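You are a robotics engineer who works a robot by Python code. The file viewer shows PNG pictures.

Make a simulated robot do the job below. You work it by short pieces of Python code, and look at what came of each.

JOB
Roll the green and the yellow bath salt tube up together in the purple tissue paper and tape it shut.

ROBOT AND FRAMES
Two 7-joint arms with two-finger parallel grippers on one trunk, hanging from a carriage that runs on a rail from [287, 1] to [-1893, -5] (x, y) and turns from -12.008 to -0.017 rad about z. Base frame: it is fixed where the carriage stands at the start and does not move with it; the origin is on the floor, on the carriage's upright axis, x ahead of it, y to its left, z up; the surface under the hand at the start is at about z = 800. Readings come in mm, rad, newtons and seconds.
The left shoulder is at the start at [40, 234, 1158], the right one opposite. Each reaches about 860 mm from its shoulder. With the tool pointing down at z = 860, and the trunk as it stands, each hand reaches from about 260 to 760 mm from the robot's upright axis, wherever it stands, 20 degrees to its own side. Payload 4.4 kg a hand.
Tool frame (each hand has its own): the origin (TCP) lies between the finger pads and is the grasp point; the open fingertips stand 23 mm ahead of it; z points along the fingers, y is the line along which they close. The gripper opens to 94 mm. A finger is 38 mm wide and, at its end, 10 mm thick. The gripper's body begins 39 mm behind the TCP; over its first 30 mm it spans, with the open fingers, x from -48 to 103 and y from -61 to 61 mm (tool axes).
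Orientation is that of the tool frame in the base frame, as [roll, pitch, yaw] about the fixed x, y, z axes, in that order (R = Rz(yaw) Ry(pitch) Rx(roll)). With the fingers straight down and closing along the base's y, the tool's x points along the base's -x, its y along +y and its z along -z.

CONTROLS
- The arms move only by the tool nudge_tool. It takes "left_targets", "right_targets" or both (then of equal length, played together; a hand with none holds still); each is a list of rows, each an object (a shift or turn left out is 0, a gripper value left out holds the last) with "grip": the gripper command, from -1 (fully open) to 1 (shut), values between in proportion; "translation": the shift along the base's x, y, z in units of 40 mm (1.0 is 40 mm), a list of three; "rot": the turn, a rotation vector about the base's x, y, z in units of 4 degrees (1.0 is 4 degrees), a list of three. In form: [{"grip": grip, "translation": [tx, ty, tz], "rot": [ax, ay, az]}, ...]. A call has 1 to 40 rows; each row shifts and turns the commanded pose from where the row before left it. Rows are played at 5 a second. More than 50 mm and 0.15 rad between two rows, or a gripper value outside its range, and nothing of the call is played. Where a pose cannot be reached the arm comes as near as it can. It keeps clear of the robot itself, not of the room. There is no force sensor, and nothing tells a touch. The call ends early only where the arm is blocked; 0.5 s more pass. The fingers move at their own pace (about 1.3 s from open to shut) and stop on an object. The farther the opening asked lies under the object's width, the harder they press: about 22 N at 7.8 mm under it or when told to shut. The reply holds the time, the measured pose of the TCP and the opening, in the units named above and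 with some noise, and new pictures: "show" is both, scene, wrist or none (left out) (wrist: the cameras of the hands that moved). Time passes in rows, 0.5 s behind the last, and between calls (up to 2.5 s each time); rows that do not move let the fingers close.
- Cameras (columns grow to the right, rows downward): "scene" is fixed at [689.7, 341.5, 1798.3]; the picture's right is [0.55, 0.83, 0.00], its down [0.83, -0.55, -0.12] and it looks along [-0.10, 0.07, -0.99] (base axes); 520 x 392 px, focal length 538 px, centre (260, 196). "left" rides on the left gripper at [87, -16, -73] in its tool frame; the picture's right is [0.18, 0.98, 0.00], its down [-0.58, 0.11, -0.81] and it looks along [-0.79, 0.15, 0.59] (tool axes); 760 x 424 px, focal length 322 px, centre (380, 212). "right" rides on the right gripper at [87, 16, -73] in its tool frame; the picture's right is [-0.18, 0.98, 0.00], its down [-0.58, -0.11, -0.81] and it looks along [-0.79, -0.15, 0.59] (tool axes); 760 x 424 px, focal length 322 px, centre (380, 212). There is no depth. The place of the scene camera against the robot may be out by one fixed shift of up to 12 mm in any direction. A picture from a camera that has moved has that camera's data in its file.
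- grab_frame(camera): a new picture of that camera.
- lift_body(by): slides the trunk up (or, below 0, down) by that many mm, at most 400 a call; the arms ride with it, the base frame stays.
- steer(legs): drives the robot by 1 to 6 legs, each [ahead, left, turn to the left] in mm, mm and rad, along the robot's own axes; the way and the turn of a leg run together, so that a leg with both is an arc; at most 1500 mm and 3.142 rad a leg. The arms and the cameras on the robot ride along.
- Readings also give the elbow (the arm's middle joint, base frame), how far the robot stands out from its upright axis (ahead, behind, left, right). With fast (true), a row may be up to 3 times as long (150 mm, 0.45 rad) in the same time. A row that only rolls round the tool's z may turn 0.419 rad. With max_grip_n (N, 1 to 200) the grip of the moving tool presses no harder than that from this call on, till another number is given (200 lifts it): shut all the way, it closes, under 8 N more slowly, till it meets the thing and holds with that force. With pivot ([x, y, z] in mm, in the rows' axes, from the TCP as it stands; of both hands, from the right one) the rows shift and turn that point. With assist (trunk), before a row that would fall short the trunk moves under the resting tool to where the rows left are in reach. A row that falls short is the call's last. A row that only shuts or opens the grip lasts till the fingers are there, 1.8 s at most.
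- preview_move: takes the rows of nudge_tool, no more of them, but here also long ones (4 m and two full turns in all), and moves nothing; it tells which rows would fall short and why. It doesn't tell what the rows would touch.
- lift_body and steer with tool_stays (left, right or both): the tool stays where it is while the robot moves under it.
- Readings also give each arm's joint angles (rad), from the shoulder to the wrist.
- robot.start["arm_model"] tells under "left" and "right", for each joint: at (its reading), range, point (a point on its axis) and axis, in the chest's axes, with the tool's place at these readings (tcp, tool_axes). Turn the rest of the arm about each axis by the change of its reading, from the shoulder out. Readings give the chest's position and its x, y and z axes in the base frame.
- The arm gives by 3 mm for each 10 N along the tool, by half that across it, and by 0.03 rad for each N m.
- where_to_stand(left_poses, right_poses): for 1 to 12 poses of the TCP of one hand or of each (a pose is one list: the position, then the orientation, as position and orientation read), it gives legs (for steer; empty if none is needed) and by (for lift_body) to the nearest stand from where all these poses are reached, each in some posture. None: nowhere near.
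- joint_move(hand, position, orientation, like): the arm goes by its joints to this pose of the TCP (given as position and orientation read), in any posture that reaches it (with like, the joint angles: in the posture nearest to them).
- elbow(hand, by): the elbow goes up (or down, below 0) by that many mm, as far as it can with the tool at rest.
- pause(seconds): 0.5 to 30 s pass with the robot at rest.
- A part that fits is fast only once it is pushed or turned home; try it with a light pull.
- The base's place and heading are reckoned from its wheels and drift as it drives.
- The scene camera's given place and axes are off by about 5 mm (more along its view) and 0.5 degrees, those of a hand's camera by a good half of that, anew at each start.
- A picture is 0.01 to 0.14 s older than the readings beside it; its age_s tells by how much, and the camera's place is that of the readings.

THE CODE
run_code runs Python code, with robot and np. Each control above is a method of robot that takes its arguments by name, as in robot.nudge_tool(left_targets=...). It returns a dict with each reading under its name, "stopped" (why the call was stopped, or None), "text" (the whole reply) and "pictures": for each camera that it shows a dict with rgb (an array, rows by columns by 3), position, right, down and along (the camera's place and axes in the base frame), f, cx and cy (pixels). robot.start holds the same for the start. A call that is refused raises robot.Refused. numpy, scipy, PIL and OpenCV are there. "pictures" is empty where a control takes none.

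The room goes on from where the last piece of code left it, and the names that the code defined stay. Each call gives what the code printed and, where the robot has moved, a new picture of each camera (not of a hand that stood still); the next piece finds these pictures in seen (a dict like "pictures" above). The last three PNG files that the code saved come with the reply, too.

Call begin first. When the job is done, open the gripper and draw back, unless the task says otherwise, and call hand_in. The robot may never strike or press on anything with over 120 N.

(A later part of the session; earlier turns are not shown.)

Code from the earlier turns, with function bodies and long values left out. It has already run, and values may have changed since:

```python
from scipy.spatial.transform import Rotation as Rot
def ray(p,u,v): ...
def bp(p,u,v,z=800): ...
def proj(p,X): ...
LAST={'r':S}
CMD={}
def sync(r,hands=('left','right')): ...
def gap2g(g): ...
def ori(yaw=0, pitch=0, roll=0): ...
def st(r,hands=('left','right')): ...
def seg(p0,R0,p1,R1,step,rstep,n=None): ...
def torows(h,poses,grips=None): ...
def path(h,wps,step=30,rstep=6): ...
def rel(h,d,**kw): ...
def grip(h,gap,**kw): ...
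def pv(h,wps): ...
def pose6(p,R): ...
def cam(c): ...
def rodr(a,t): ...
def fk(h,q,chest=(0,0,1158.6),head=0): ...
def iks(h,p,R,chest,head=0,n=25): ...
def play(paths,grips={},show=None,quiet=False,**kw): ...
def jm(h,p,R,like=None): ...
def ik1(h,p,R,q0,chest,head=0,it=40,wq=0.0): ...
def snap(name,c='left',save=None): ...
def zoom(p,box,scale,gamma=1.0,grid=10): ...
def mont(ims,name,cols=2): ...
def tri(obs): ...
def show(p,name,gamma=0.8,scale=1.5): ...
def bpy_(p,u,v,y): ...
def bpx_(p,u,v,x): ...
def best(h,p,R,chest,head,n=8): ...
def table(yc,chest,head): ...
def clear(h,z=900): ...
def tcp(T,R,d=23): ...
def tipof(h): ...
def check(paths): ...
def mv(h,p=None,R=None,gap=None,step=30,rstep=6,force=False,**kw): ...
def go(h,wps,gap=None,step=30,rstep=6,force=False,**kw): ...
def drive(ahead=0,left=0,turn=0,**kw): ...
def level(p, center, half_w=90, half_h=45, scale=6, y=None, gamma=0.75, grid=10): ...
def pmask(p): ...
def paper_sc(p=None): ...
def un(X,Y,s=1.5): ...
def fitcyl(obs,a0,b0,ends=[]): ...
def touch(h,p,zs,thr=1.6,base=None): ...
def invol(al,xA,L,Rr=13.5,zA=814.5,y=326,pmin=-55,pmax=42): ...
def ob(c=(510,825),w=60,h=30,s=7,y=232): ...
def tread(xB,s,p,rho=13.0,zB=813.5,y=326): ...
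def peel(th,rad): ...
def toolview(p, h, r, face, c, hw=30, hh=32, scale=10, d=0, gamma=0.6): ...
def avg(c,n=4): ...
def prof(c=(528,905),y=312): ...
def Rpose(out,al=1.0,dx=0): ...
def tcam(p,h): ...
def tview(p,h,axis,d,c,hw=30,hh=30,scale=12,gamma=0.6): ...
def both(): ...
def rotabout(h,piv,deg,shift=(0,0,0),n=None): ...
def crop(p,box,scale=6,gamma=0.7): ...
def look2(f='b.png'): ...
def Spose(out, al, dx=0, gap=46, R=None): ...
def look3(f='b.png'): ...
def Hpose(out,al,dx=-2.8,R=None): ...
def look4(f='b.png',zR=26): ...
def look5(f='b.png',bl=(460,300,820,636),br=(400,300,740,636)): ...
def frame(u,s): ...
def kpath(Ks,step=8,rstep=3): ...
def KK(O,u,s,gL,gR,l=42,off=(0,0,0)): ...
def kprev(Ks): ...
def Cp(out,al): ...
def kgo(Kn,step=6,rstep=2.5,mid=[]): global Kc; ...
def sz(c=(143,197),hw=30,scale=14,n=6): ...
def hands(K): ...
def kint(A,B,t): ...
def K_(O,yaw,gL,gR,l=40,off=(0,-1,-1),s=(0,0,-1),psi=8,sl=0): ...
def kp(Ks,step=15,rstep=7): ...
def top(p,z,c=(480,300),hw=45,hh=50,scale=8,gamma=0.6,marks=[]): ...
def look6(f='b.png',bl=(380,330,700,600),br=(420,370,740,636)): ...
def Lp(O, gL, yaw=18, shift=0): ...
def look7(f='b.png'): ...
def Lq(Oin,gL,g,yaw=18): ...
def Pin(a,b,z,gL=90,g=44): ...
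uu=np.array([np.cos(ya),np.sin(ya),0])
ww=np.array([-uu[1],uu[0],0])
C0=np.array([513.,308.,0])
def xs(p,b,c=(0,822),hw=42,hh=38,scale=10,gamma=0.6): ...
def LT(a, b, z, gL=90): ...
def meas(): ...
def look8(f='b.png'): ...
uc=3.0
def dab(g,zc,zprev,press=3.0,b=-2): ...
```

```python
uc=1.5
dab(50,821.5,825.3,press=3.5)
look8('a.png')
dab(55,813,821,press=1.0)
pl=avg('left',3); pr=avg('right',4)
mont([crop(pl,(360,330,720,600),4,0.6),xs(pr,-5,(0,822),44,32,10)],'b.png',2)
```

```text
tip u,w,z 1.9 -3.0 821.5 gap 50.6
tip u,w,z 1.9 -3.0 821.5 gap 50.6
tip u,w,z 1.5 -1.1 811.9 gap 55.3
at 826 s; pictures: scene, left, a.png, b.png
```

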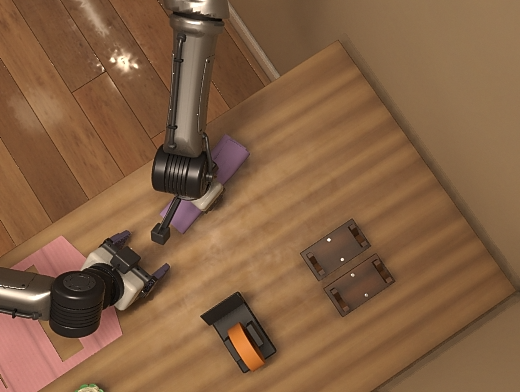

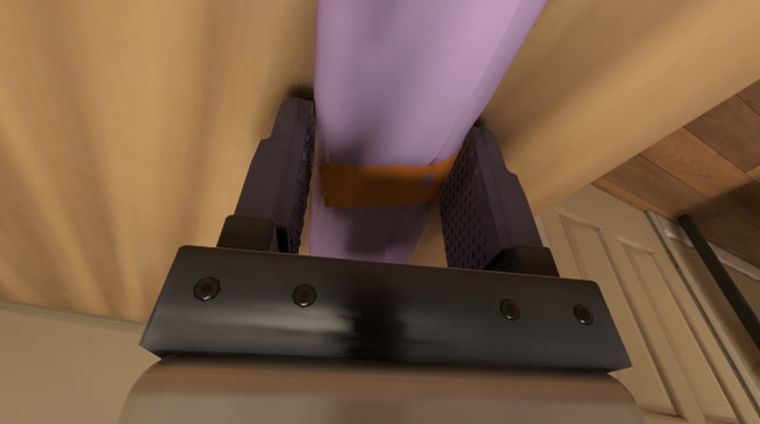

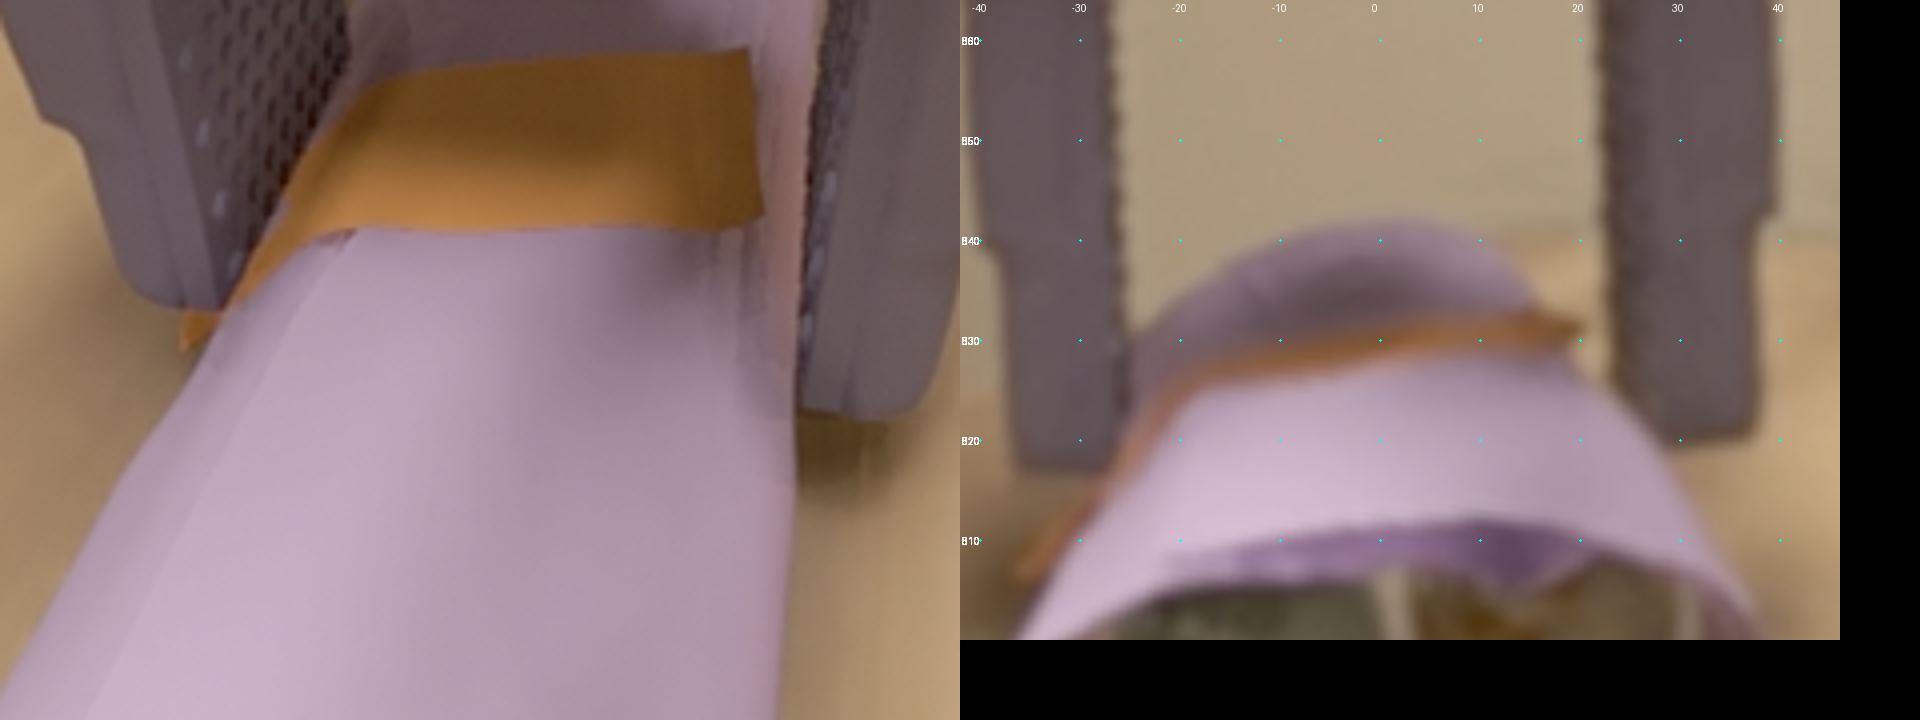

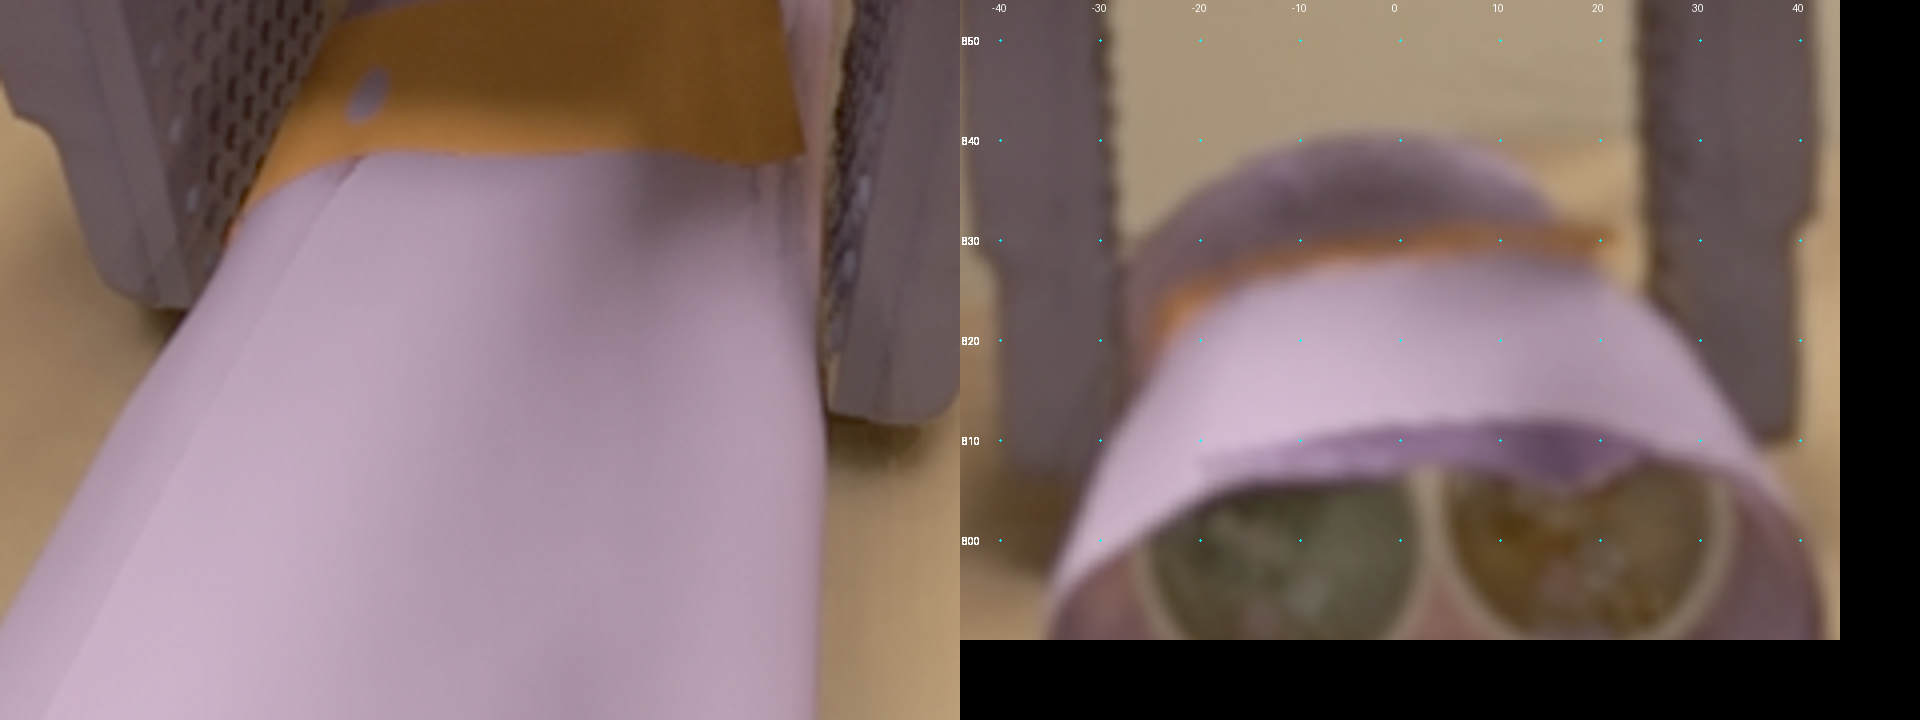

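```python
play({'left':path('left',[LT(1.0,-5,809,90)],1.2,1.5)},quiet=True)
r=grip('left',0,max_grip_n=10); r=robot.pause(seconds=1.5); LAST['r']=r; meas()
pl=avg('left',3); pr=avg('right',4)
mont([crop(pl,(340,300,720,580),3,0.6),xs(pr,-5,(0,822),44,32,10)],'b.png',2)
```

```text
left [514.8 303.4 832.6] err [-3.  -2.6  3.1] rerr [-0.3  0.1  0.1] gap 53.5 q [ 1.58  0.76 -2.07  1.52  1.61 -1.08  2.62] elb [ 283.  475. 1148.]
tip u,w,z 0.3 -5.0 809.6 gap 53.5
at 830 s; pictures: scene, left, b.png
```

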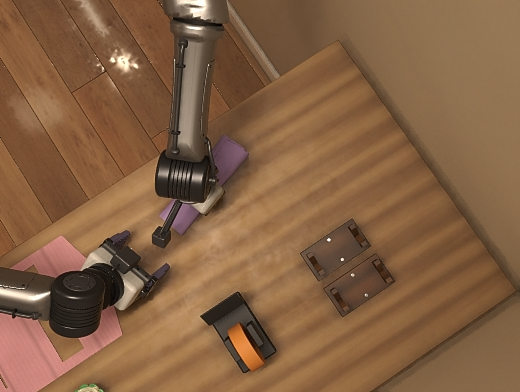

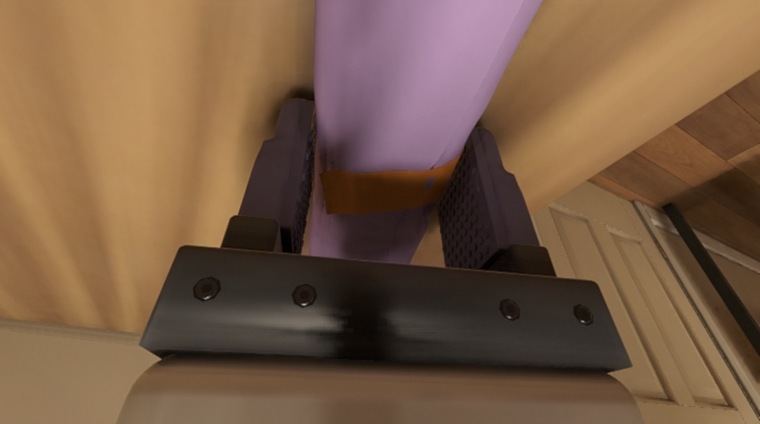

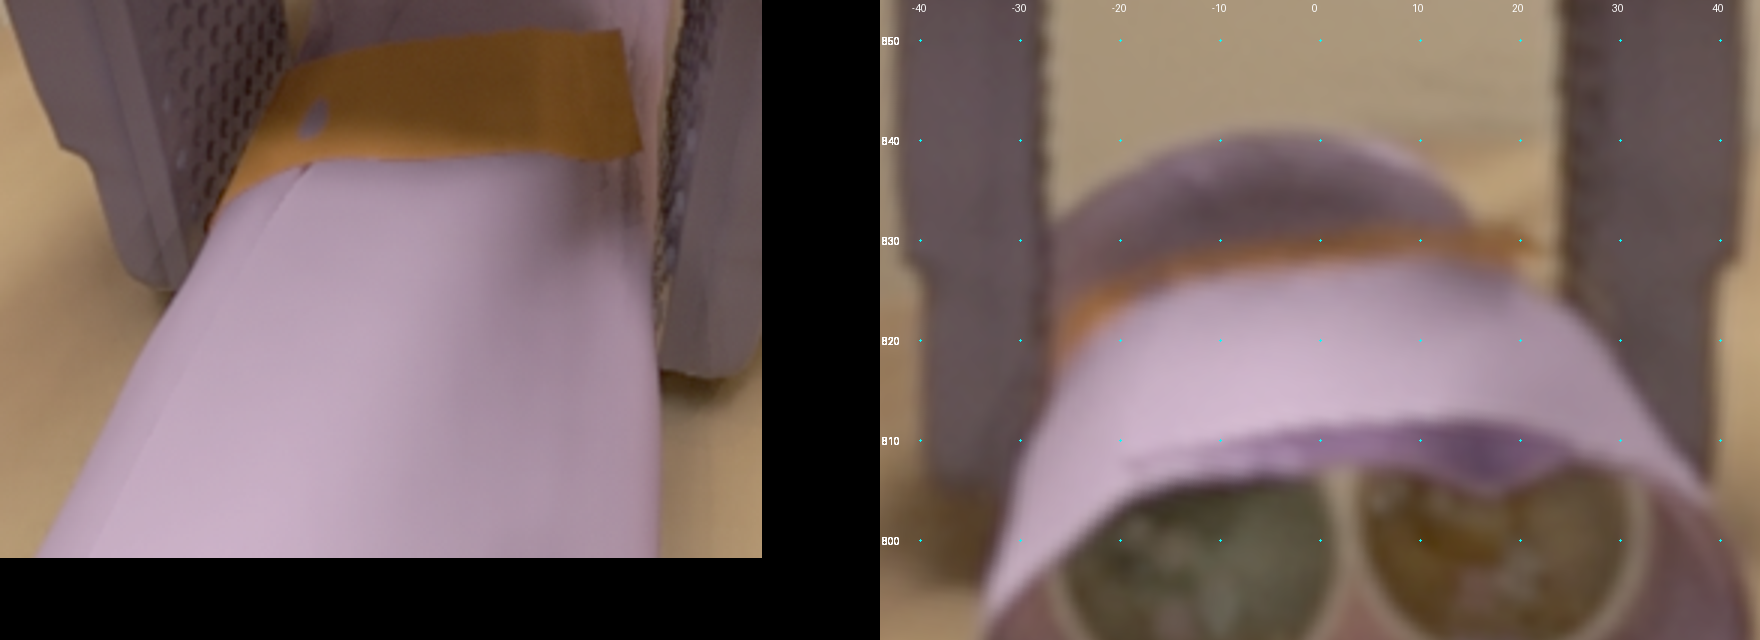

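```python
grip('left',68,max_grip_n=30)
play({'left':path('left',[LT(1,-4,842,90)],4,1.5)},quiet=True)
def look9(f='b.png',zc=822):
    pl=avg('left',3); pr=avg('right',4)
    mont([crop(pl,(340,330,720,620),3,0.6),xs(pr,-5,(0,zc),44,30,10)],f,2); meas(); return pl,pr
look9('a.png')
robot.nudge_tool(left_targets=[{'grip':gap2g(20)}])
play({'left':path('left',[LT(1.5,-2,833,92.5)],3,1.5)},quiet=True)
play({'left':path('left',[LT(1.5,-2,823.5,92.5)],1.2,1.5)},quiet=True)
robot.pause(seconds=1.5)
pl,pr=look9()
```

```text
left [514.8 303.4 832.7] err [-3.  -2.6  3.2] rerr [-0.3  0.1  0.1] gap 67.5 q [ 1.58  0.76 -2.07  1.52  1.61 -1.08  2.62] elb [ 283.  475. 1148.]
tip u,w,z 0.2 -4.0 841.4 gap 67.5
tip u,w,z 3.1 -2.1 827.7 gap 20.2
at 839 s; pictures: scene, left, a.png, b.png
```

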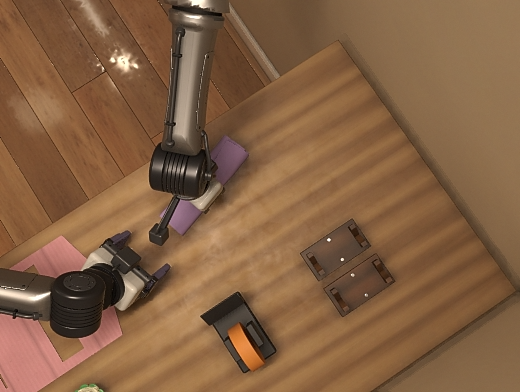

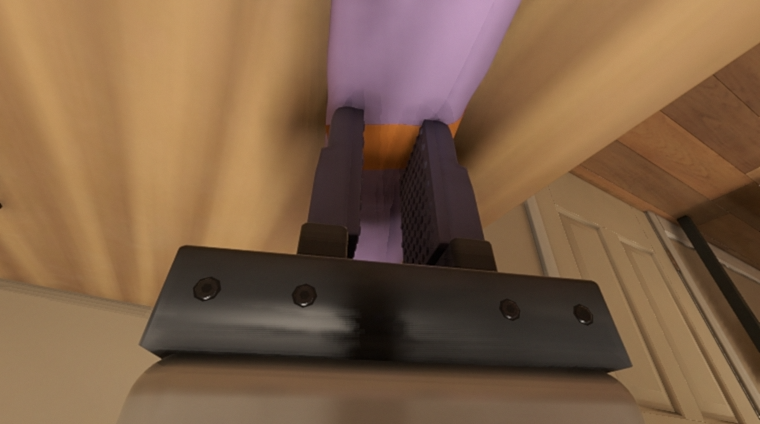

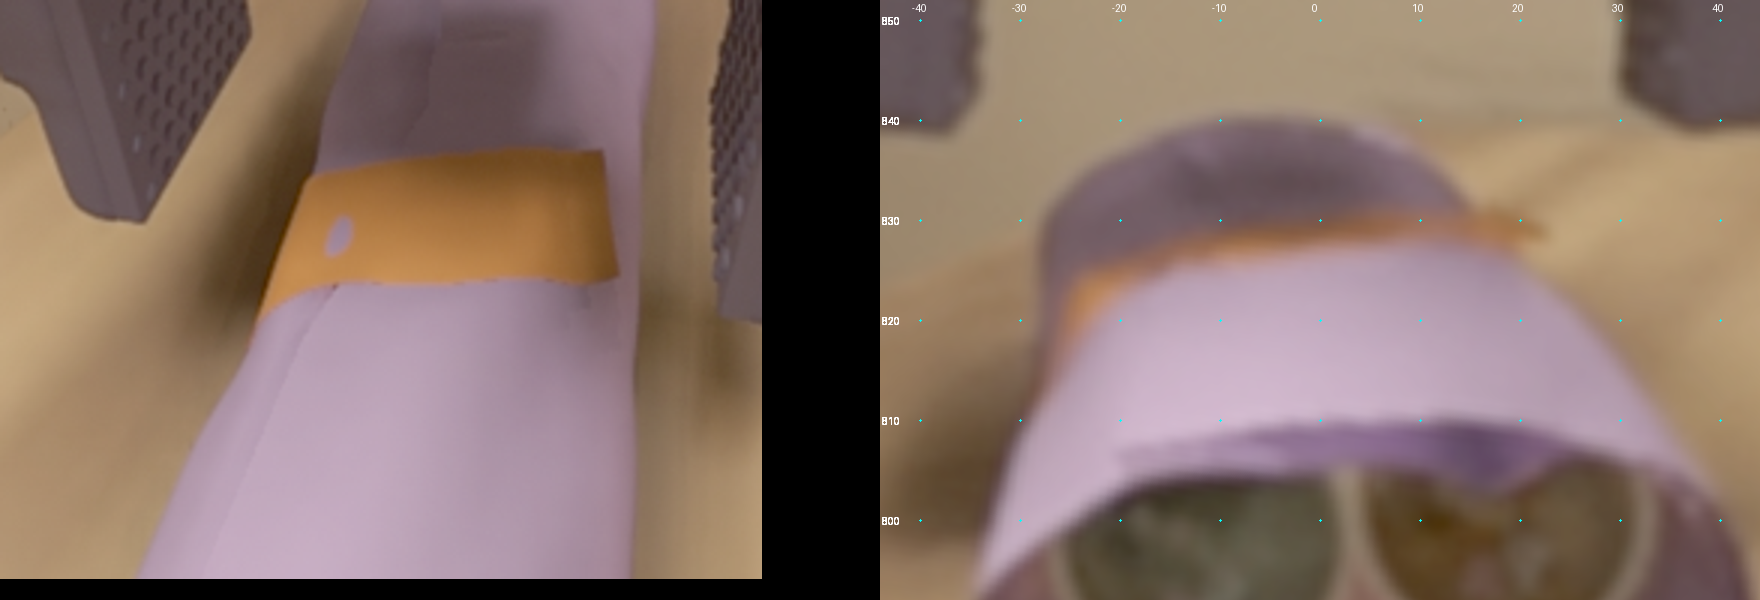

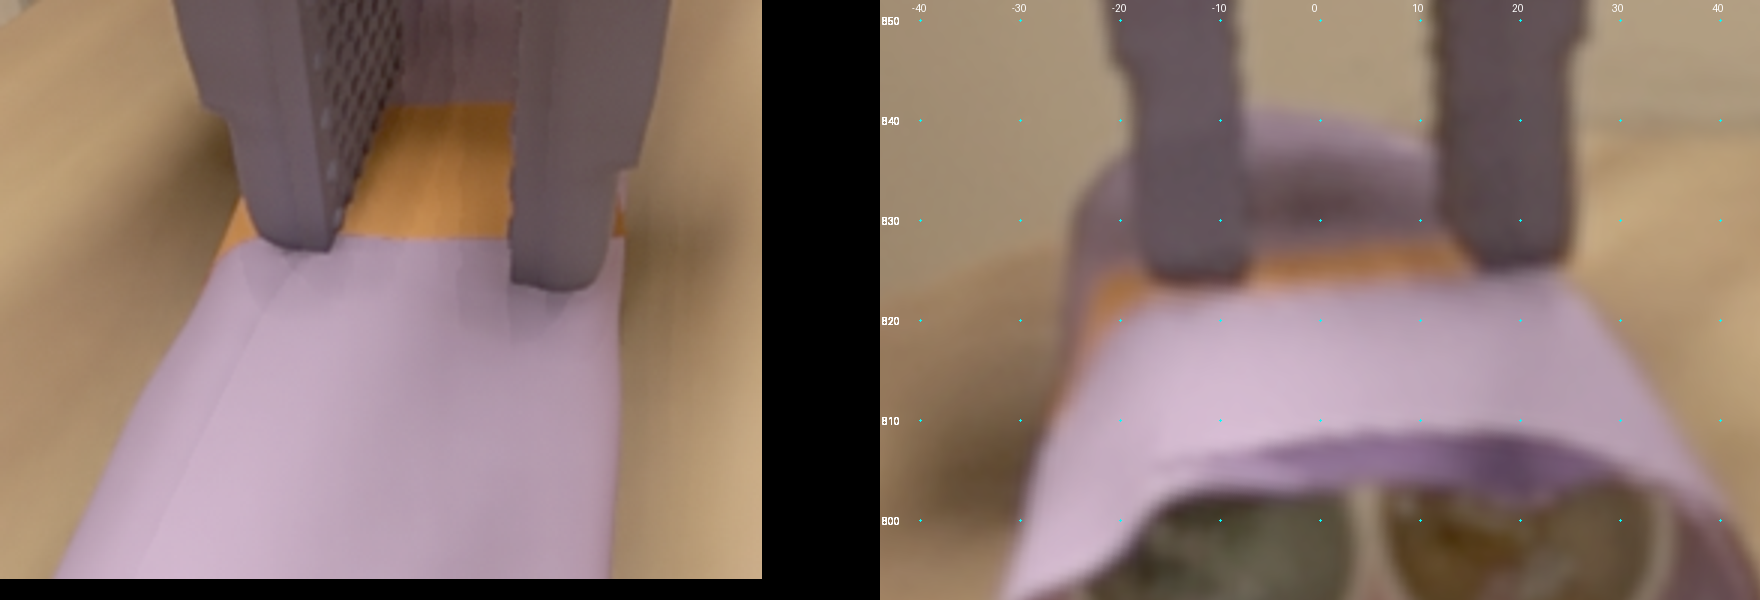

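```python
play({'left':path('left',[LT(1.5,-2,845,91)],2.5,1.5)},quiet=True)
robot.nudge_tool(left_targets=[{'grip':gap2g(70)}])
robot.pause(seconds=1.0)
pl,pr=look9()
```

```text
tip u,w,z 1.5 -2.8 845.6 gap 20.2
at 843 s; pictures: scene, left, b.png
```

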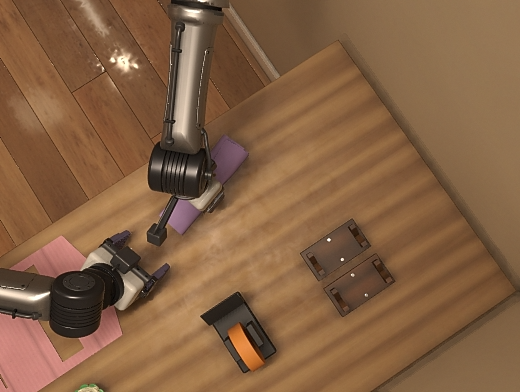

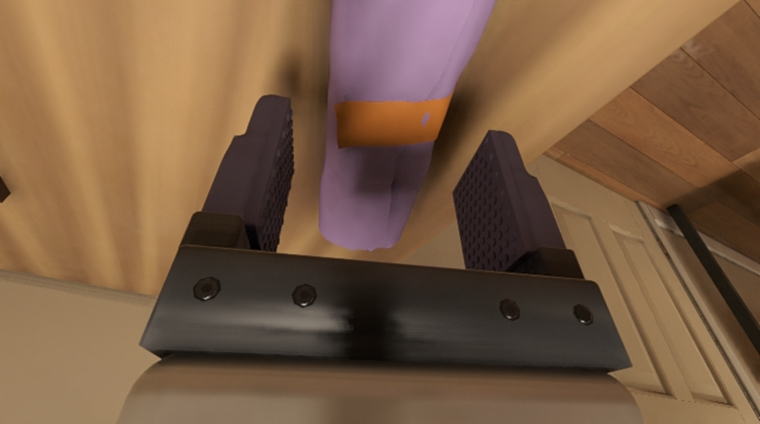

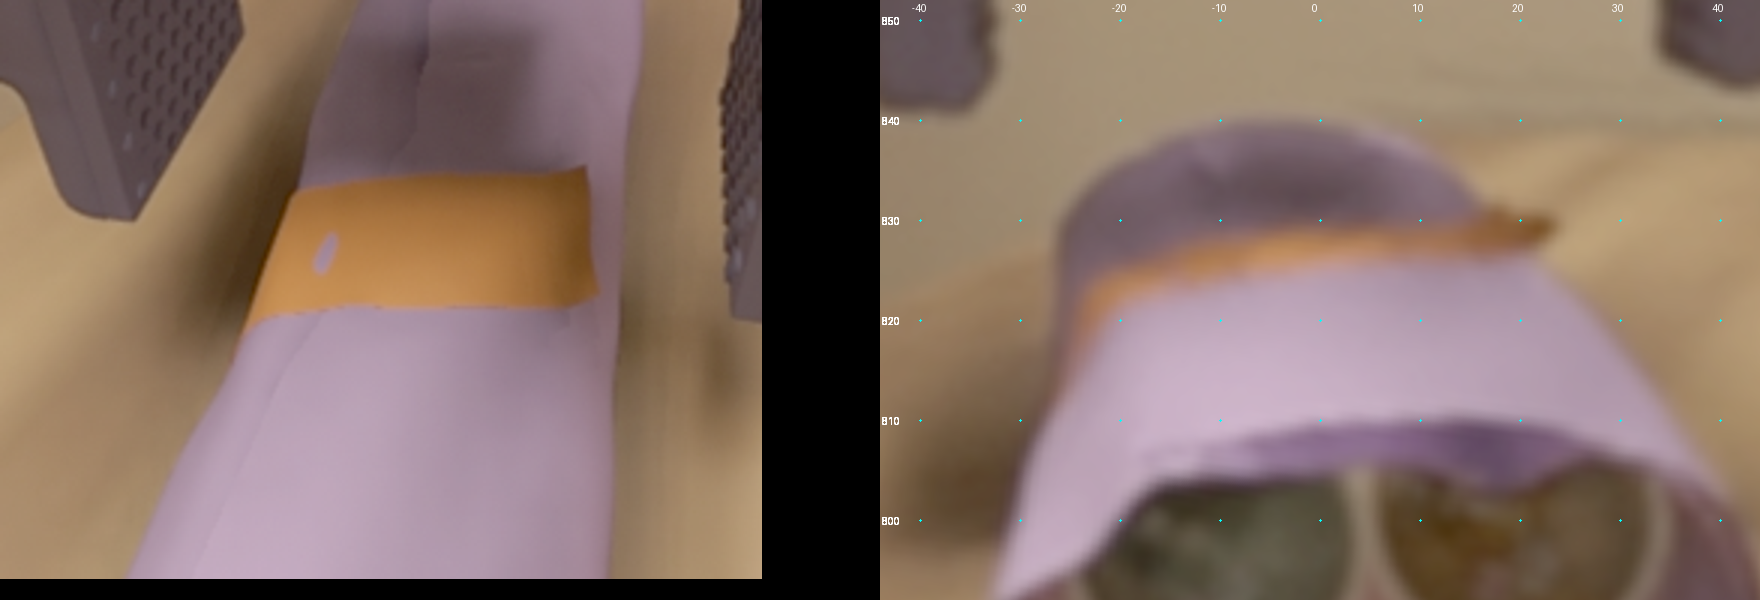

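```python
print(CMD)
look9()
```

```text
{'left': [array([517.02918151, 308.8509844 , 865.49649699]), Rotation.from_matrix(array([[ 3.00705800e-01, -9.53571695e-01,  1.66446559e-02],
                            [-9.53716951e-01, -3.00660001e-01,  5.24803983e-03],
                            [-1.73472348e-18, -1.74524064e-02, -9.99847695e-01]]))], 'right': [array([563., 150., 850.]), Rotation.from_matrix(array([[ 2.60418861e-01, -9.53716951e-01, -1.50352900e-01],
                            [-8.25943107e-01, -3.00705800e-01,  4.76858475e-01],
                            [-5.00000000e-01,  5.55111512e-17, -8.66025404e-01]]))]}
tip u,w,z 1.5 -2.8 845.6 gap 20.2
at 843 s; pictures: b.png
```

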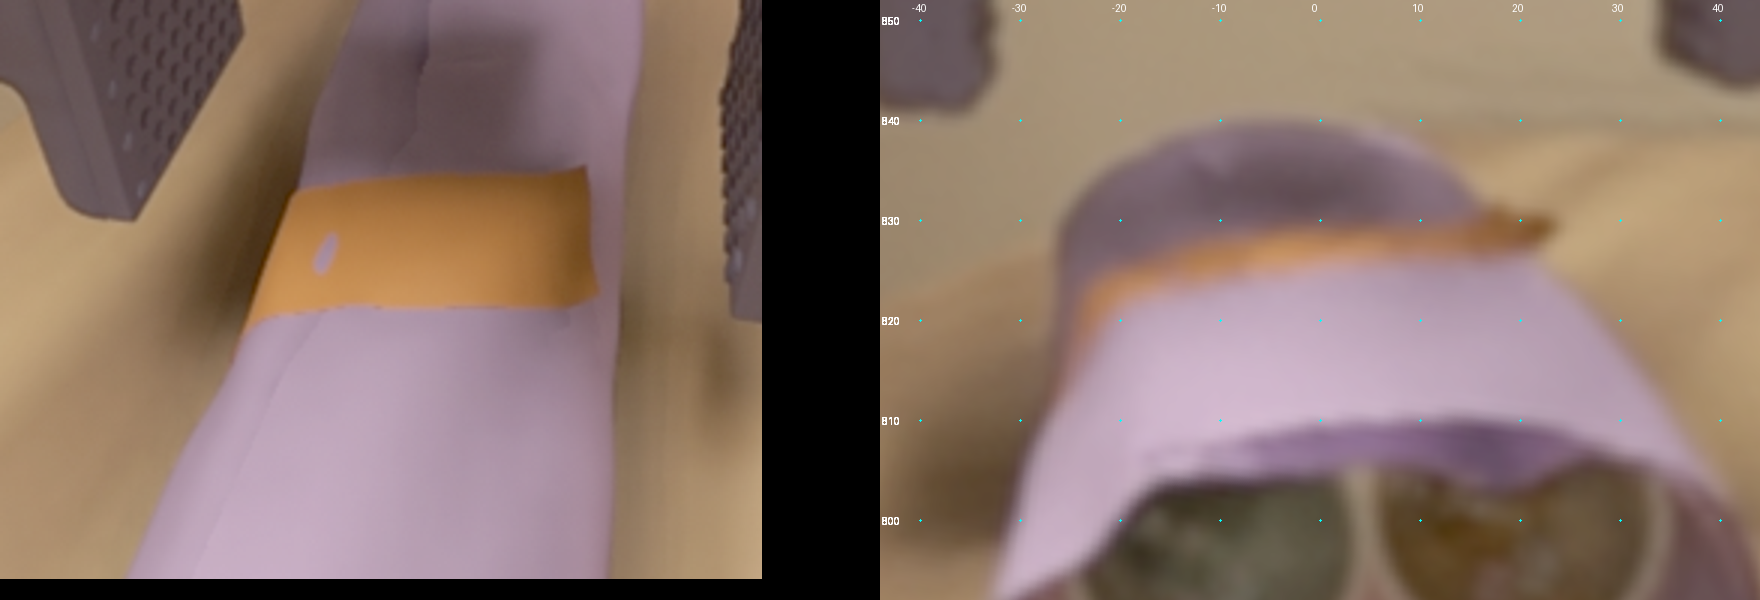

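```python
uc=2.0
play({'left':path('left',[LT(uc,-2,838,92.5)],4,1.5)},quiet=True)
robot.nudge_tool(left_targets=[{'grip':gap2g(29)}],max_grip_n=30)
play({'left':path('left',[LT(uc,-2,831,92.5)],2,1.5)},quiet=True)
pl,pr=look9('a.png')
```

```text
tip u,w,z 1.9 -1.6 830.7 gap 29.0
at 847 s; pictures: scene, left, a.png
```

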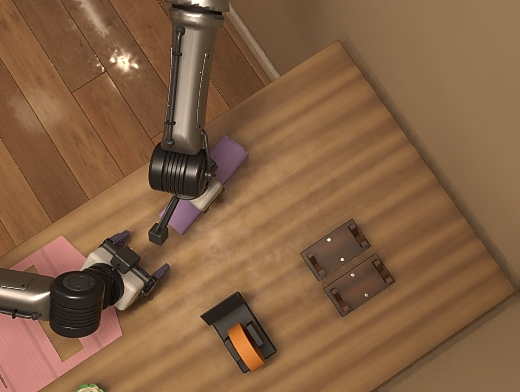

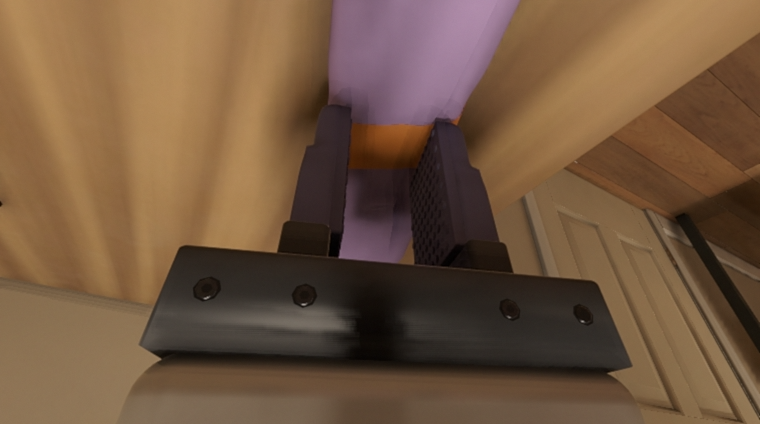

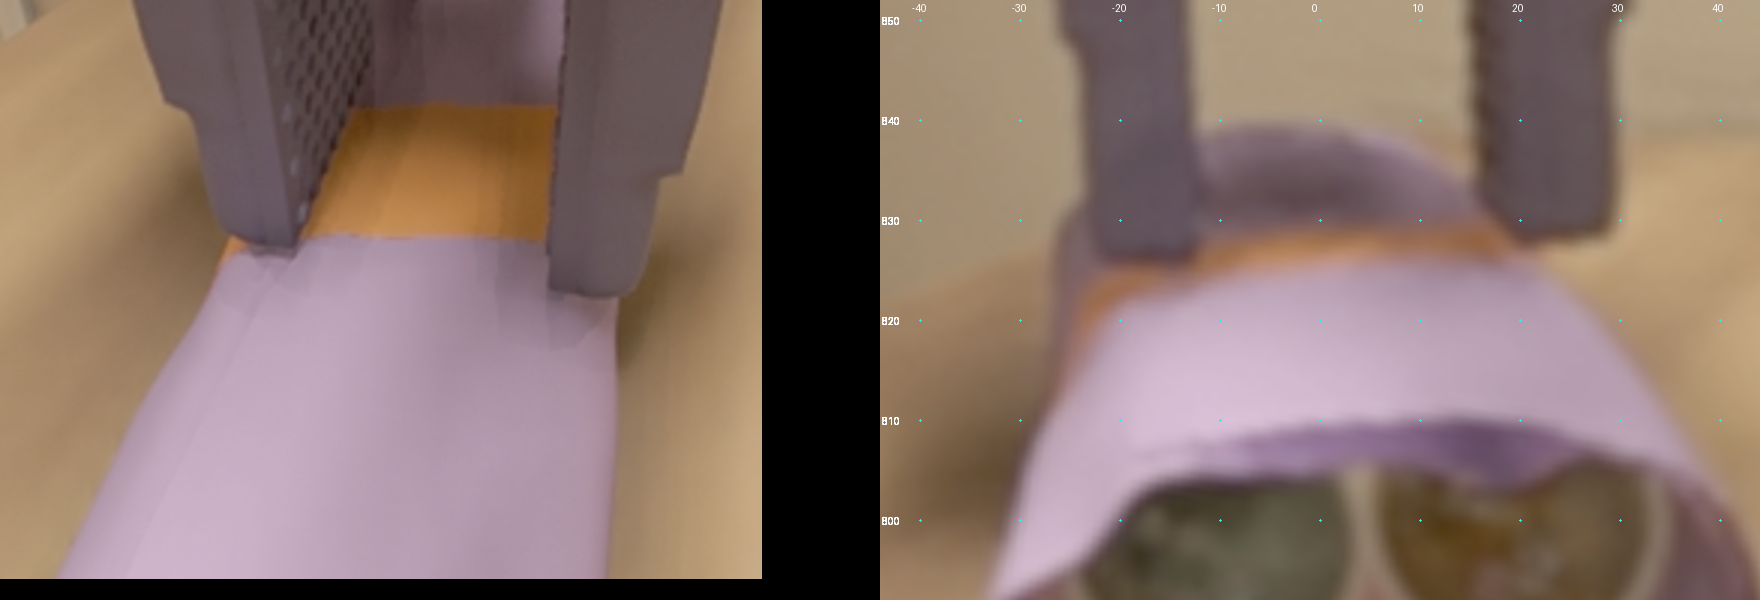

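```python
LAST['r']=play({'left':path('left',[LT(uc,-2,824.0,92.5)],1.2,1.5)},quiet=True) or LAST['r']
LAST['r']=robot.pause(seconds=1.5)
pl,pr=look9('a.png')
```

```text
tip u,w,z 4.0 -3.7 827.1 gap 28.5
at 853 s; pictures: scene, a.png
```

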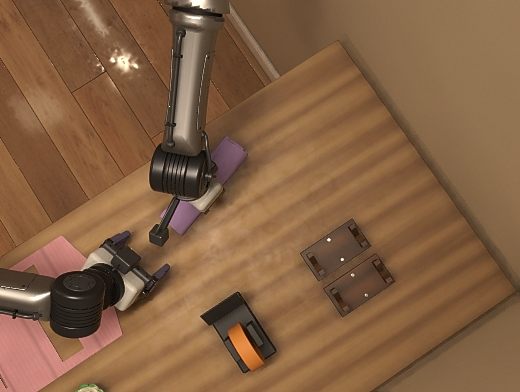

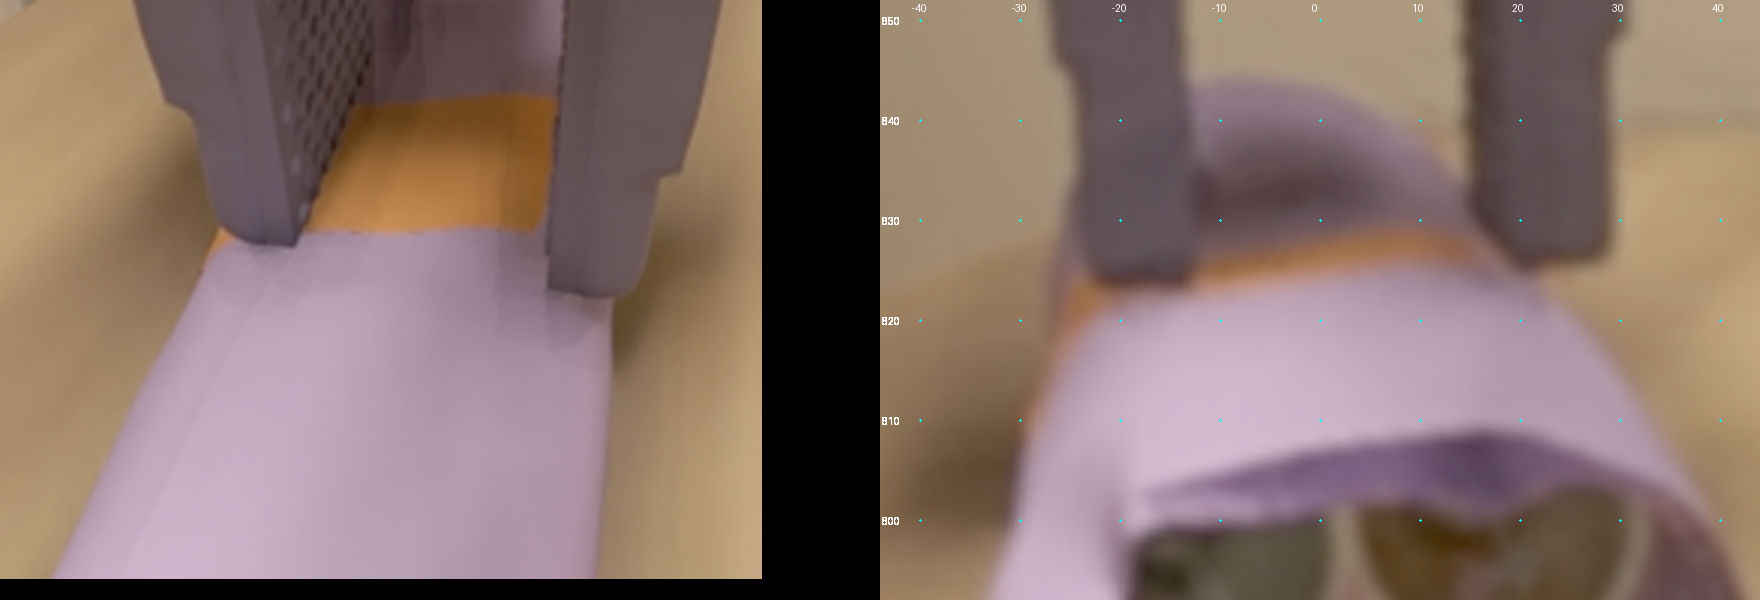

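```python
play({'left':path('left',[LT(uc,-2,834,92.5)],1.5,1.5)},quiet=True)
play({'left':path('left',[LT(uc,-2,848,91)],4,1.5)},quiet=True)
LAST['r']=robot.nudge_tool(left_targets=[{'grip':gap2g(70)}])
LAST['r']=robot.pause(seconds=2)
pl,pr=look9('a.png')
```

```text
tip u,w,z 2.2 -2.9 845.4 gap 70.0
at 860 s; pictures: scene, left, a.png
```

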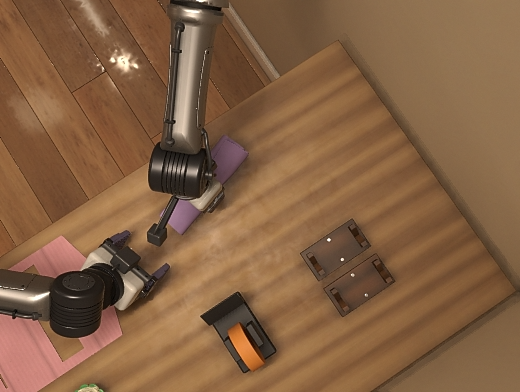

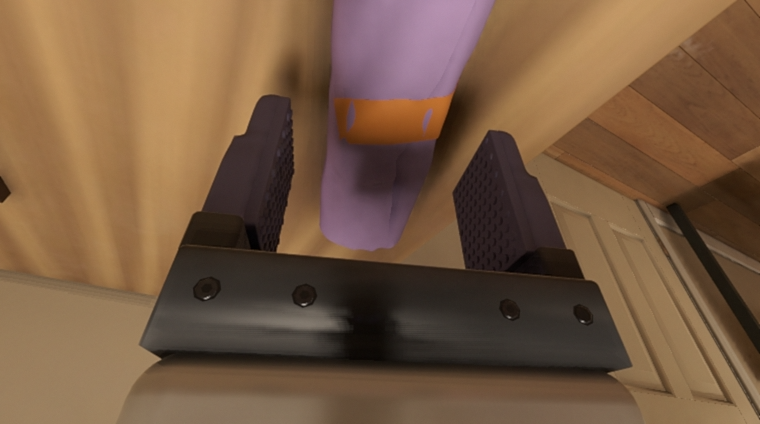

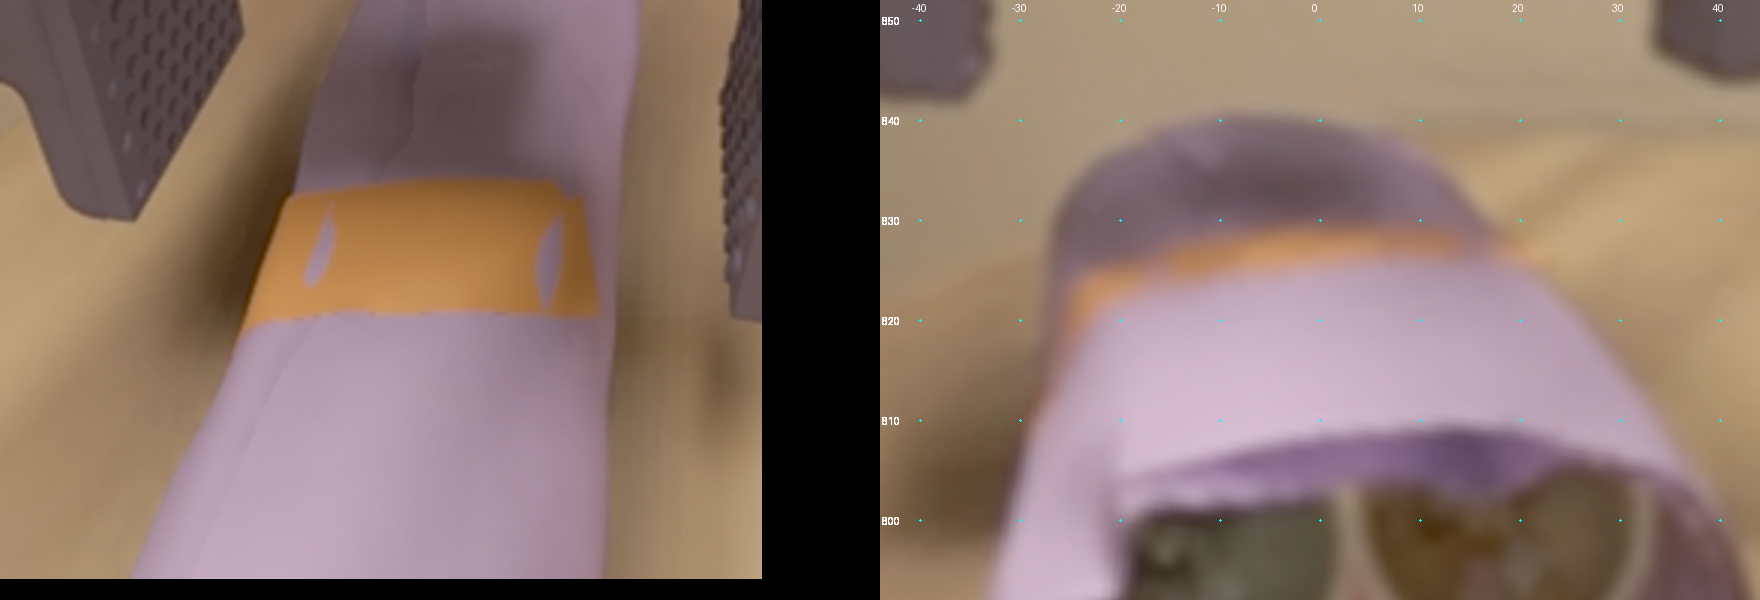

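```python
p,R=CMD['left']
mv('left',p+np.array([0,0,70.]),R,gap=90,step=20)
pl=avg('left',3); pr=avg('right',3)
from PIL import Image
Image.fromarray(pl['rgb'].astype('uint8')).resize((1520,848),Image.LANCZOS).save('a.png')
Image.fromarray(pr['rgb'].astype('uint8')).resize((1520,848),Image.LANCZOS).save('b.png')
```

```text
left [513.1 306.5 942.3] err [-4.4 -2.5  3.8] rerr [ 0.1 -0.2  0.1] gap 89.9 q [ 1.81  0.82 -2.07  1.64  1.7  -1.23  2.62] elb [ 258.  491. 1206.]
at 861 s; pictures: scene, left, a.png, b.png
```

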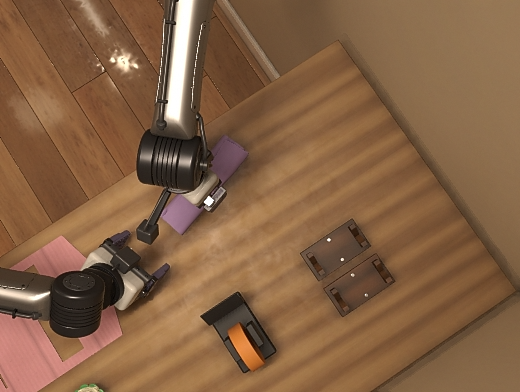

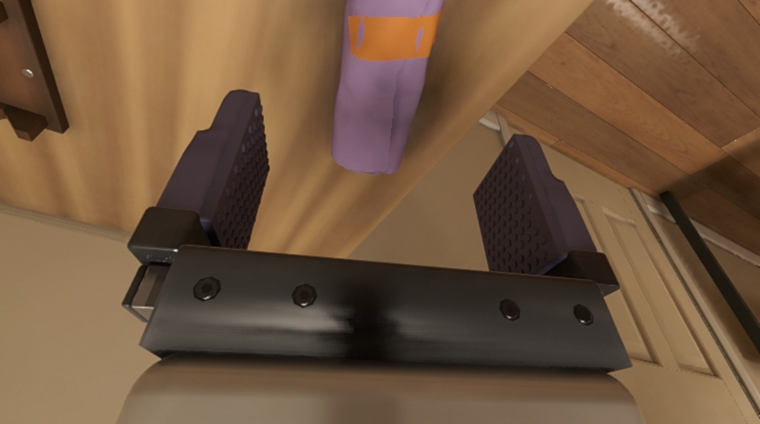

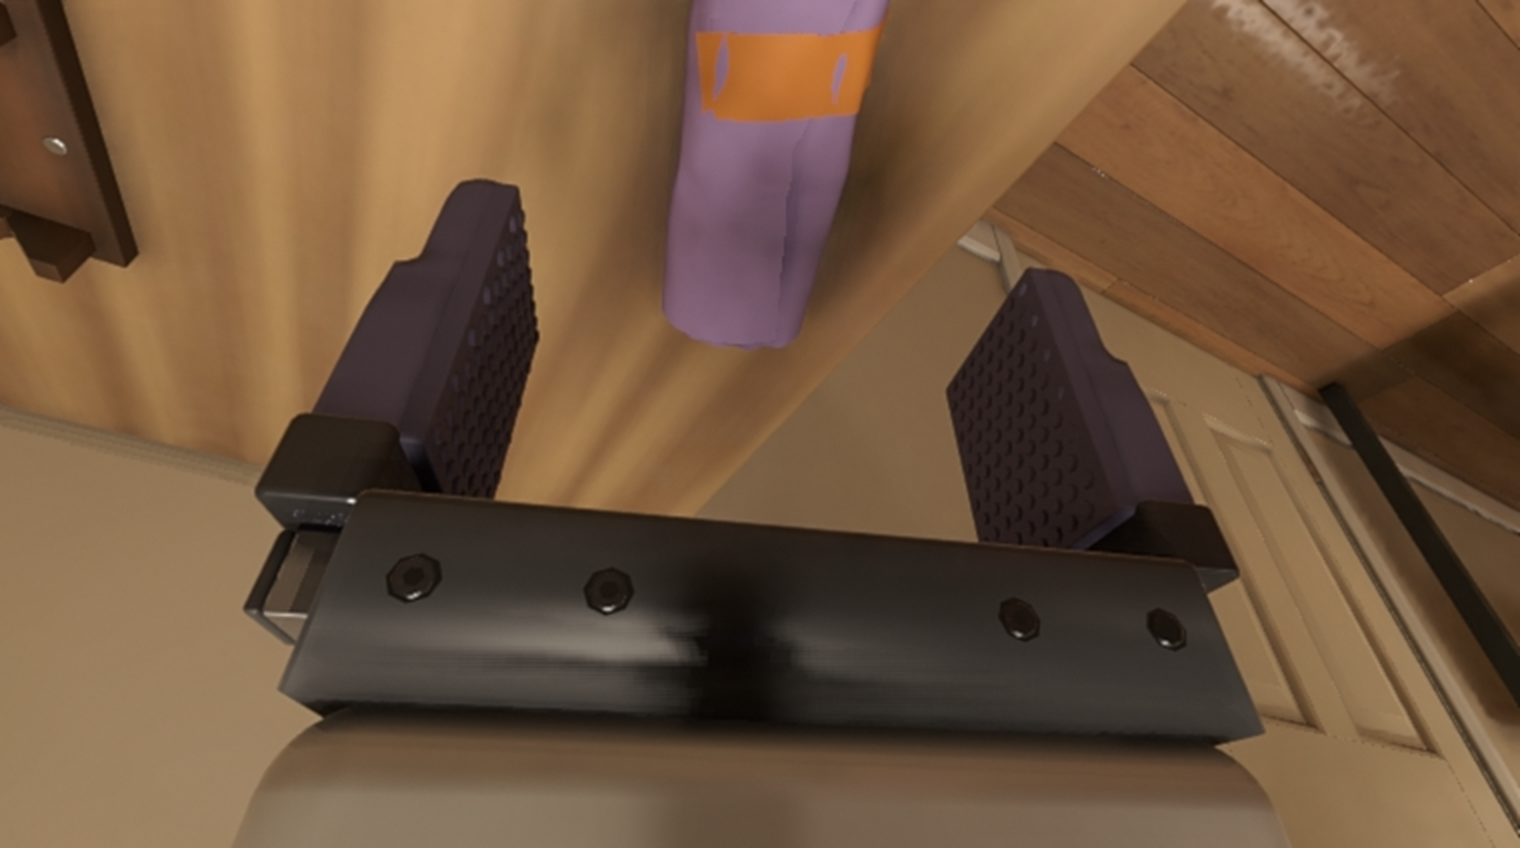

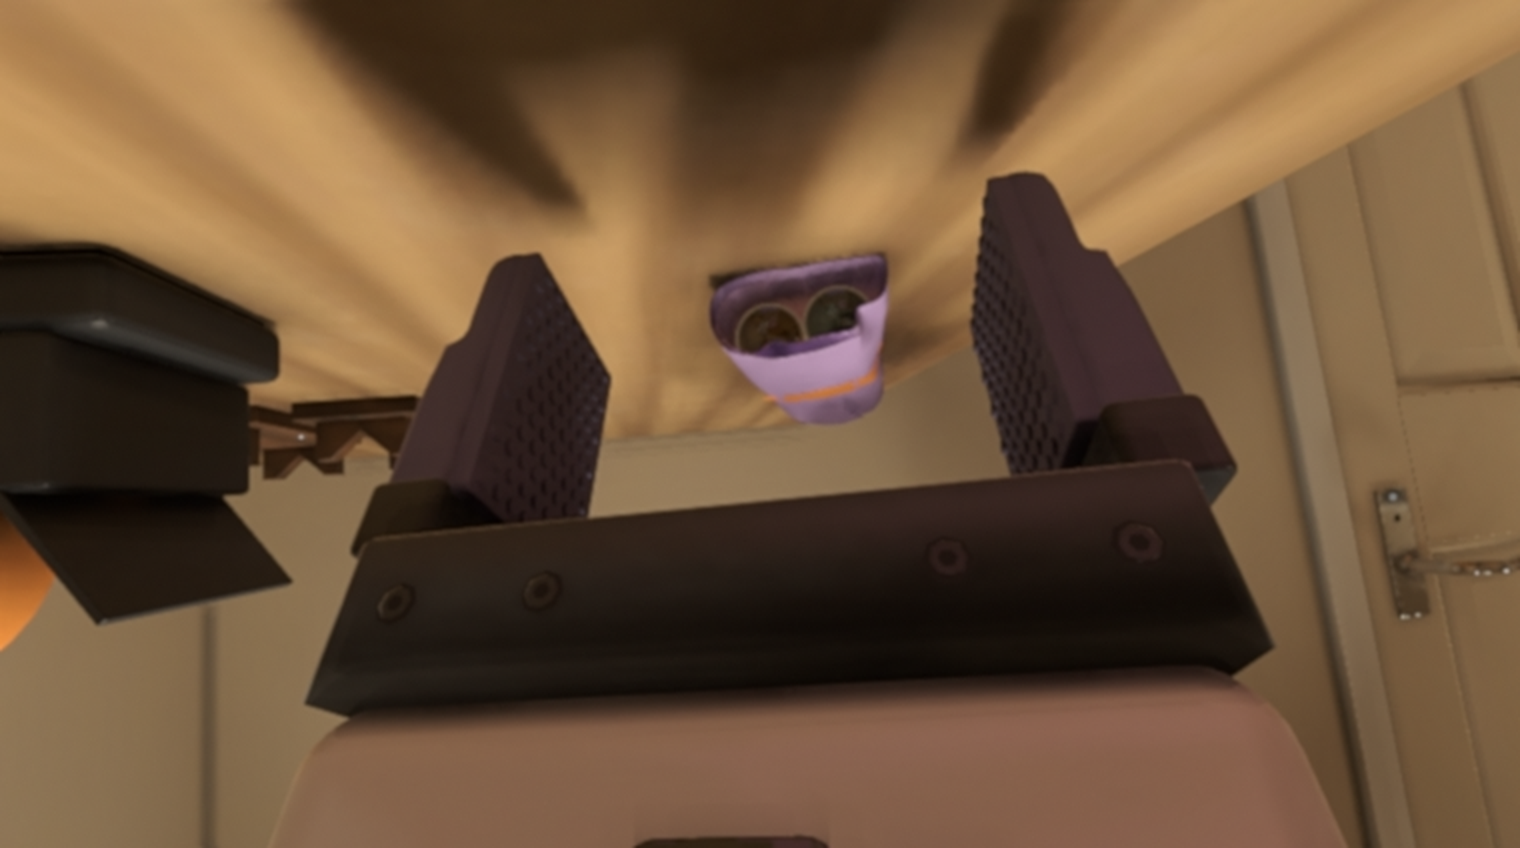

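```python
p,R=CMD['right']
mv('right',p+np.array([0,-20,90.]),R,gap=90,step=20)
mv('right',np.array([500,20,990.]),R,step=25)
p,R=CMD['left']
mv('left',np.array([400,330,1010.]),R,step=25)
robot.pause(seconds=10)
ps=avg('scene',4)
im=Image.fromarray(ps['rgb'].astype('uint8'))
im.resize((1560,1176),Image.LANCZOS).save('a.png')
Image.fromarray(robot.start['pictures']['scene']['rgb'].astype('uint8')).resize((1040,784),Image.LANCZOS).save('b.png')
```

```text
right [563.5 132.6 939.4] err [ 0.5  2.6 -0.6] rerr [ 0.1 -0.3  0. ] gap 89.8 q [ 1.32 -0.06 -1.28  0.87  1.62 -1.35 -1.03] elb [ 360. -178. 1071.]
right [500.5  22.5 989. ] err [ 0.5  2.5 -1. ] rerr [ 0.1 -0.4  0. ] gap 89.8 q [ 1.3   0.33 -1.23  1.49  1.65 -1.41 -0.77] elb [ 350. -326. 1068.]
left [ 396.8  327.5 1011.4] err [-3.2 -2.5  1.4] rerr [ 0.1 -0.2  0.1] gap 89.9 q [ 2.04  1.1  -2.09  2.08  1.69 -1.38  2.78] elb [ 173.  557. 1228.]
at 876 s; pictures: scene, right, left, a.png, b.png
```

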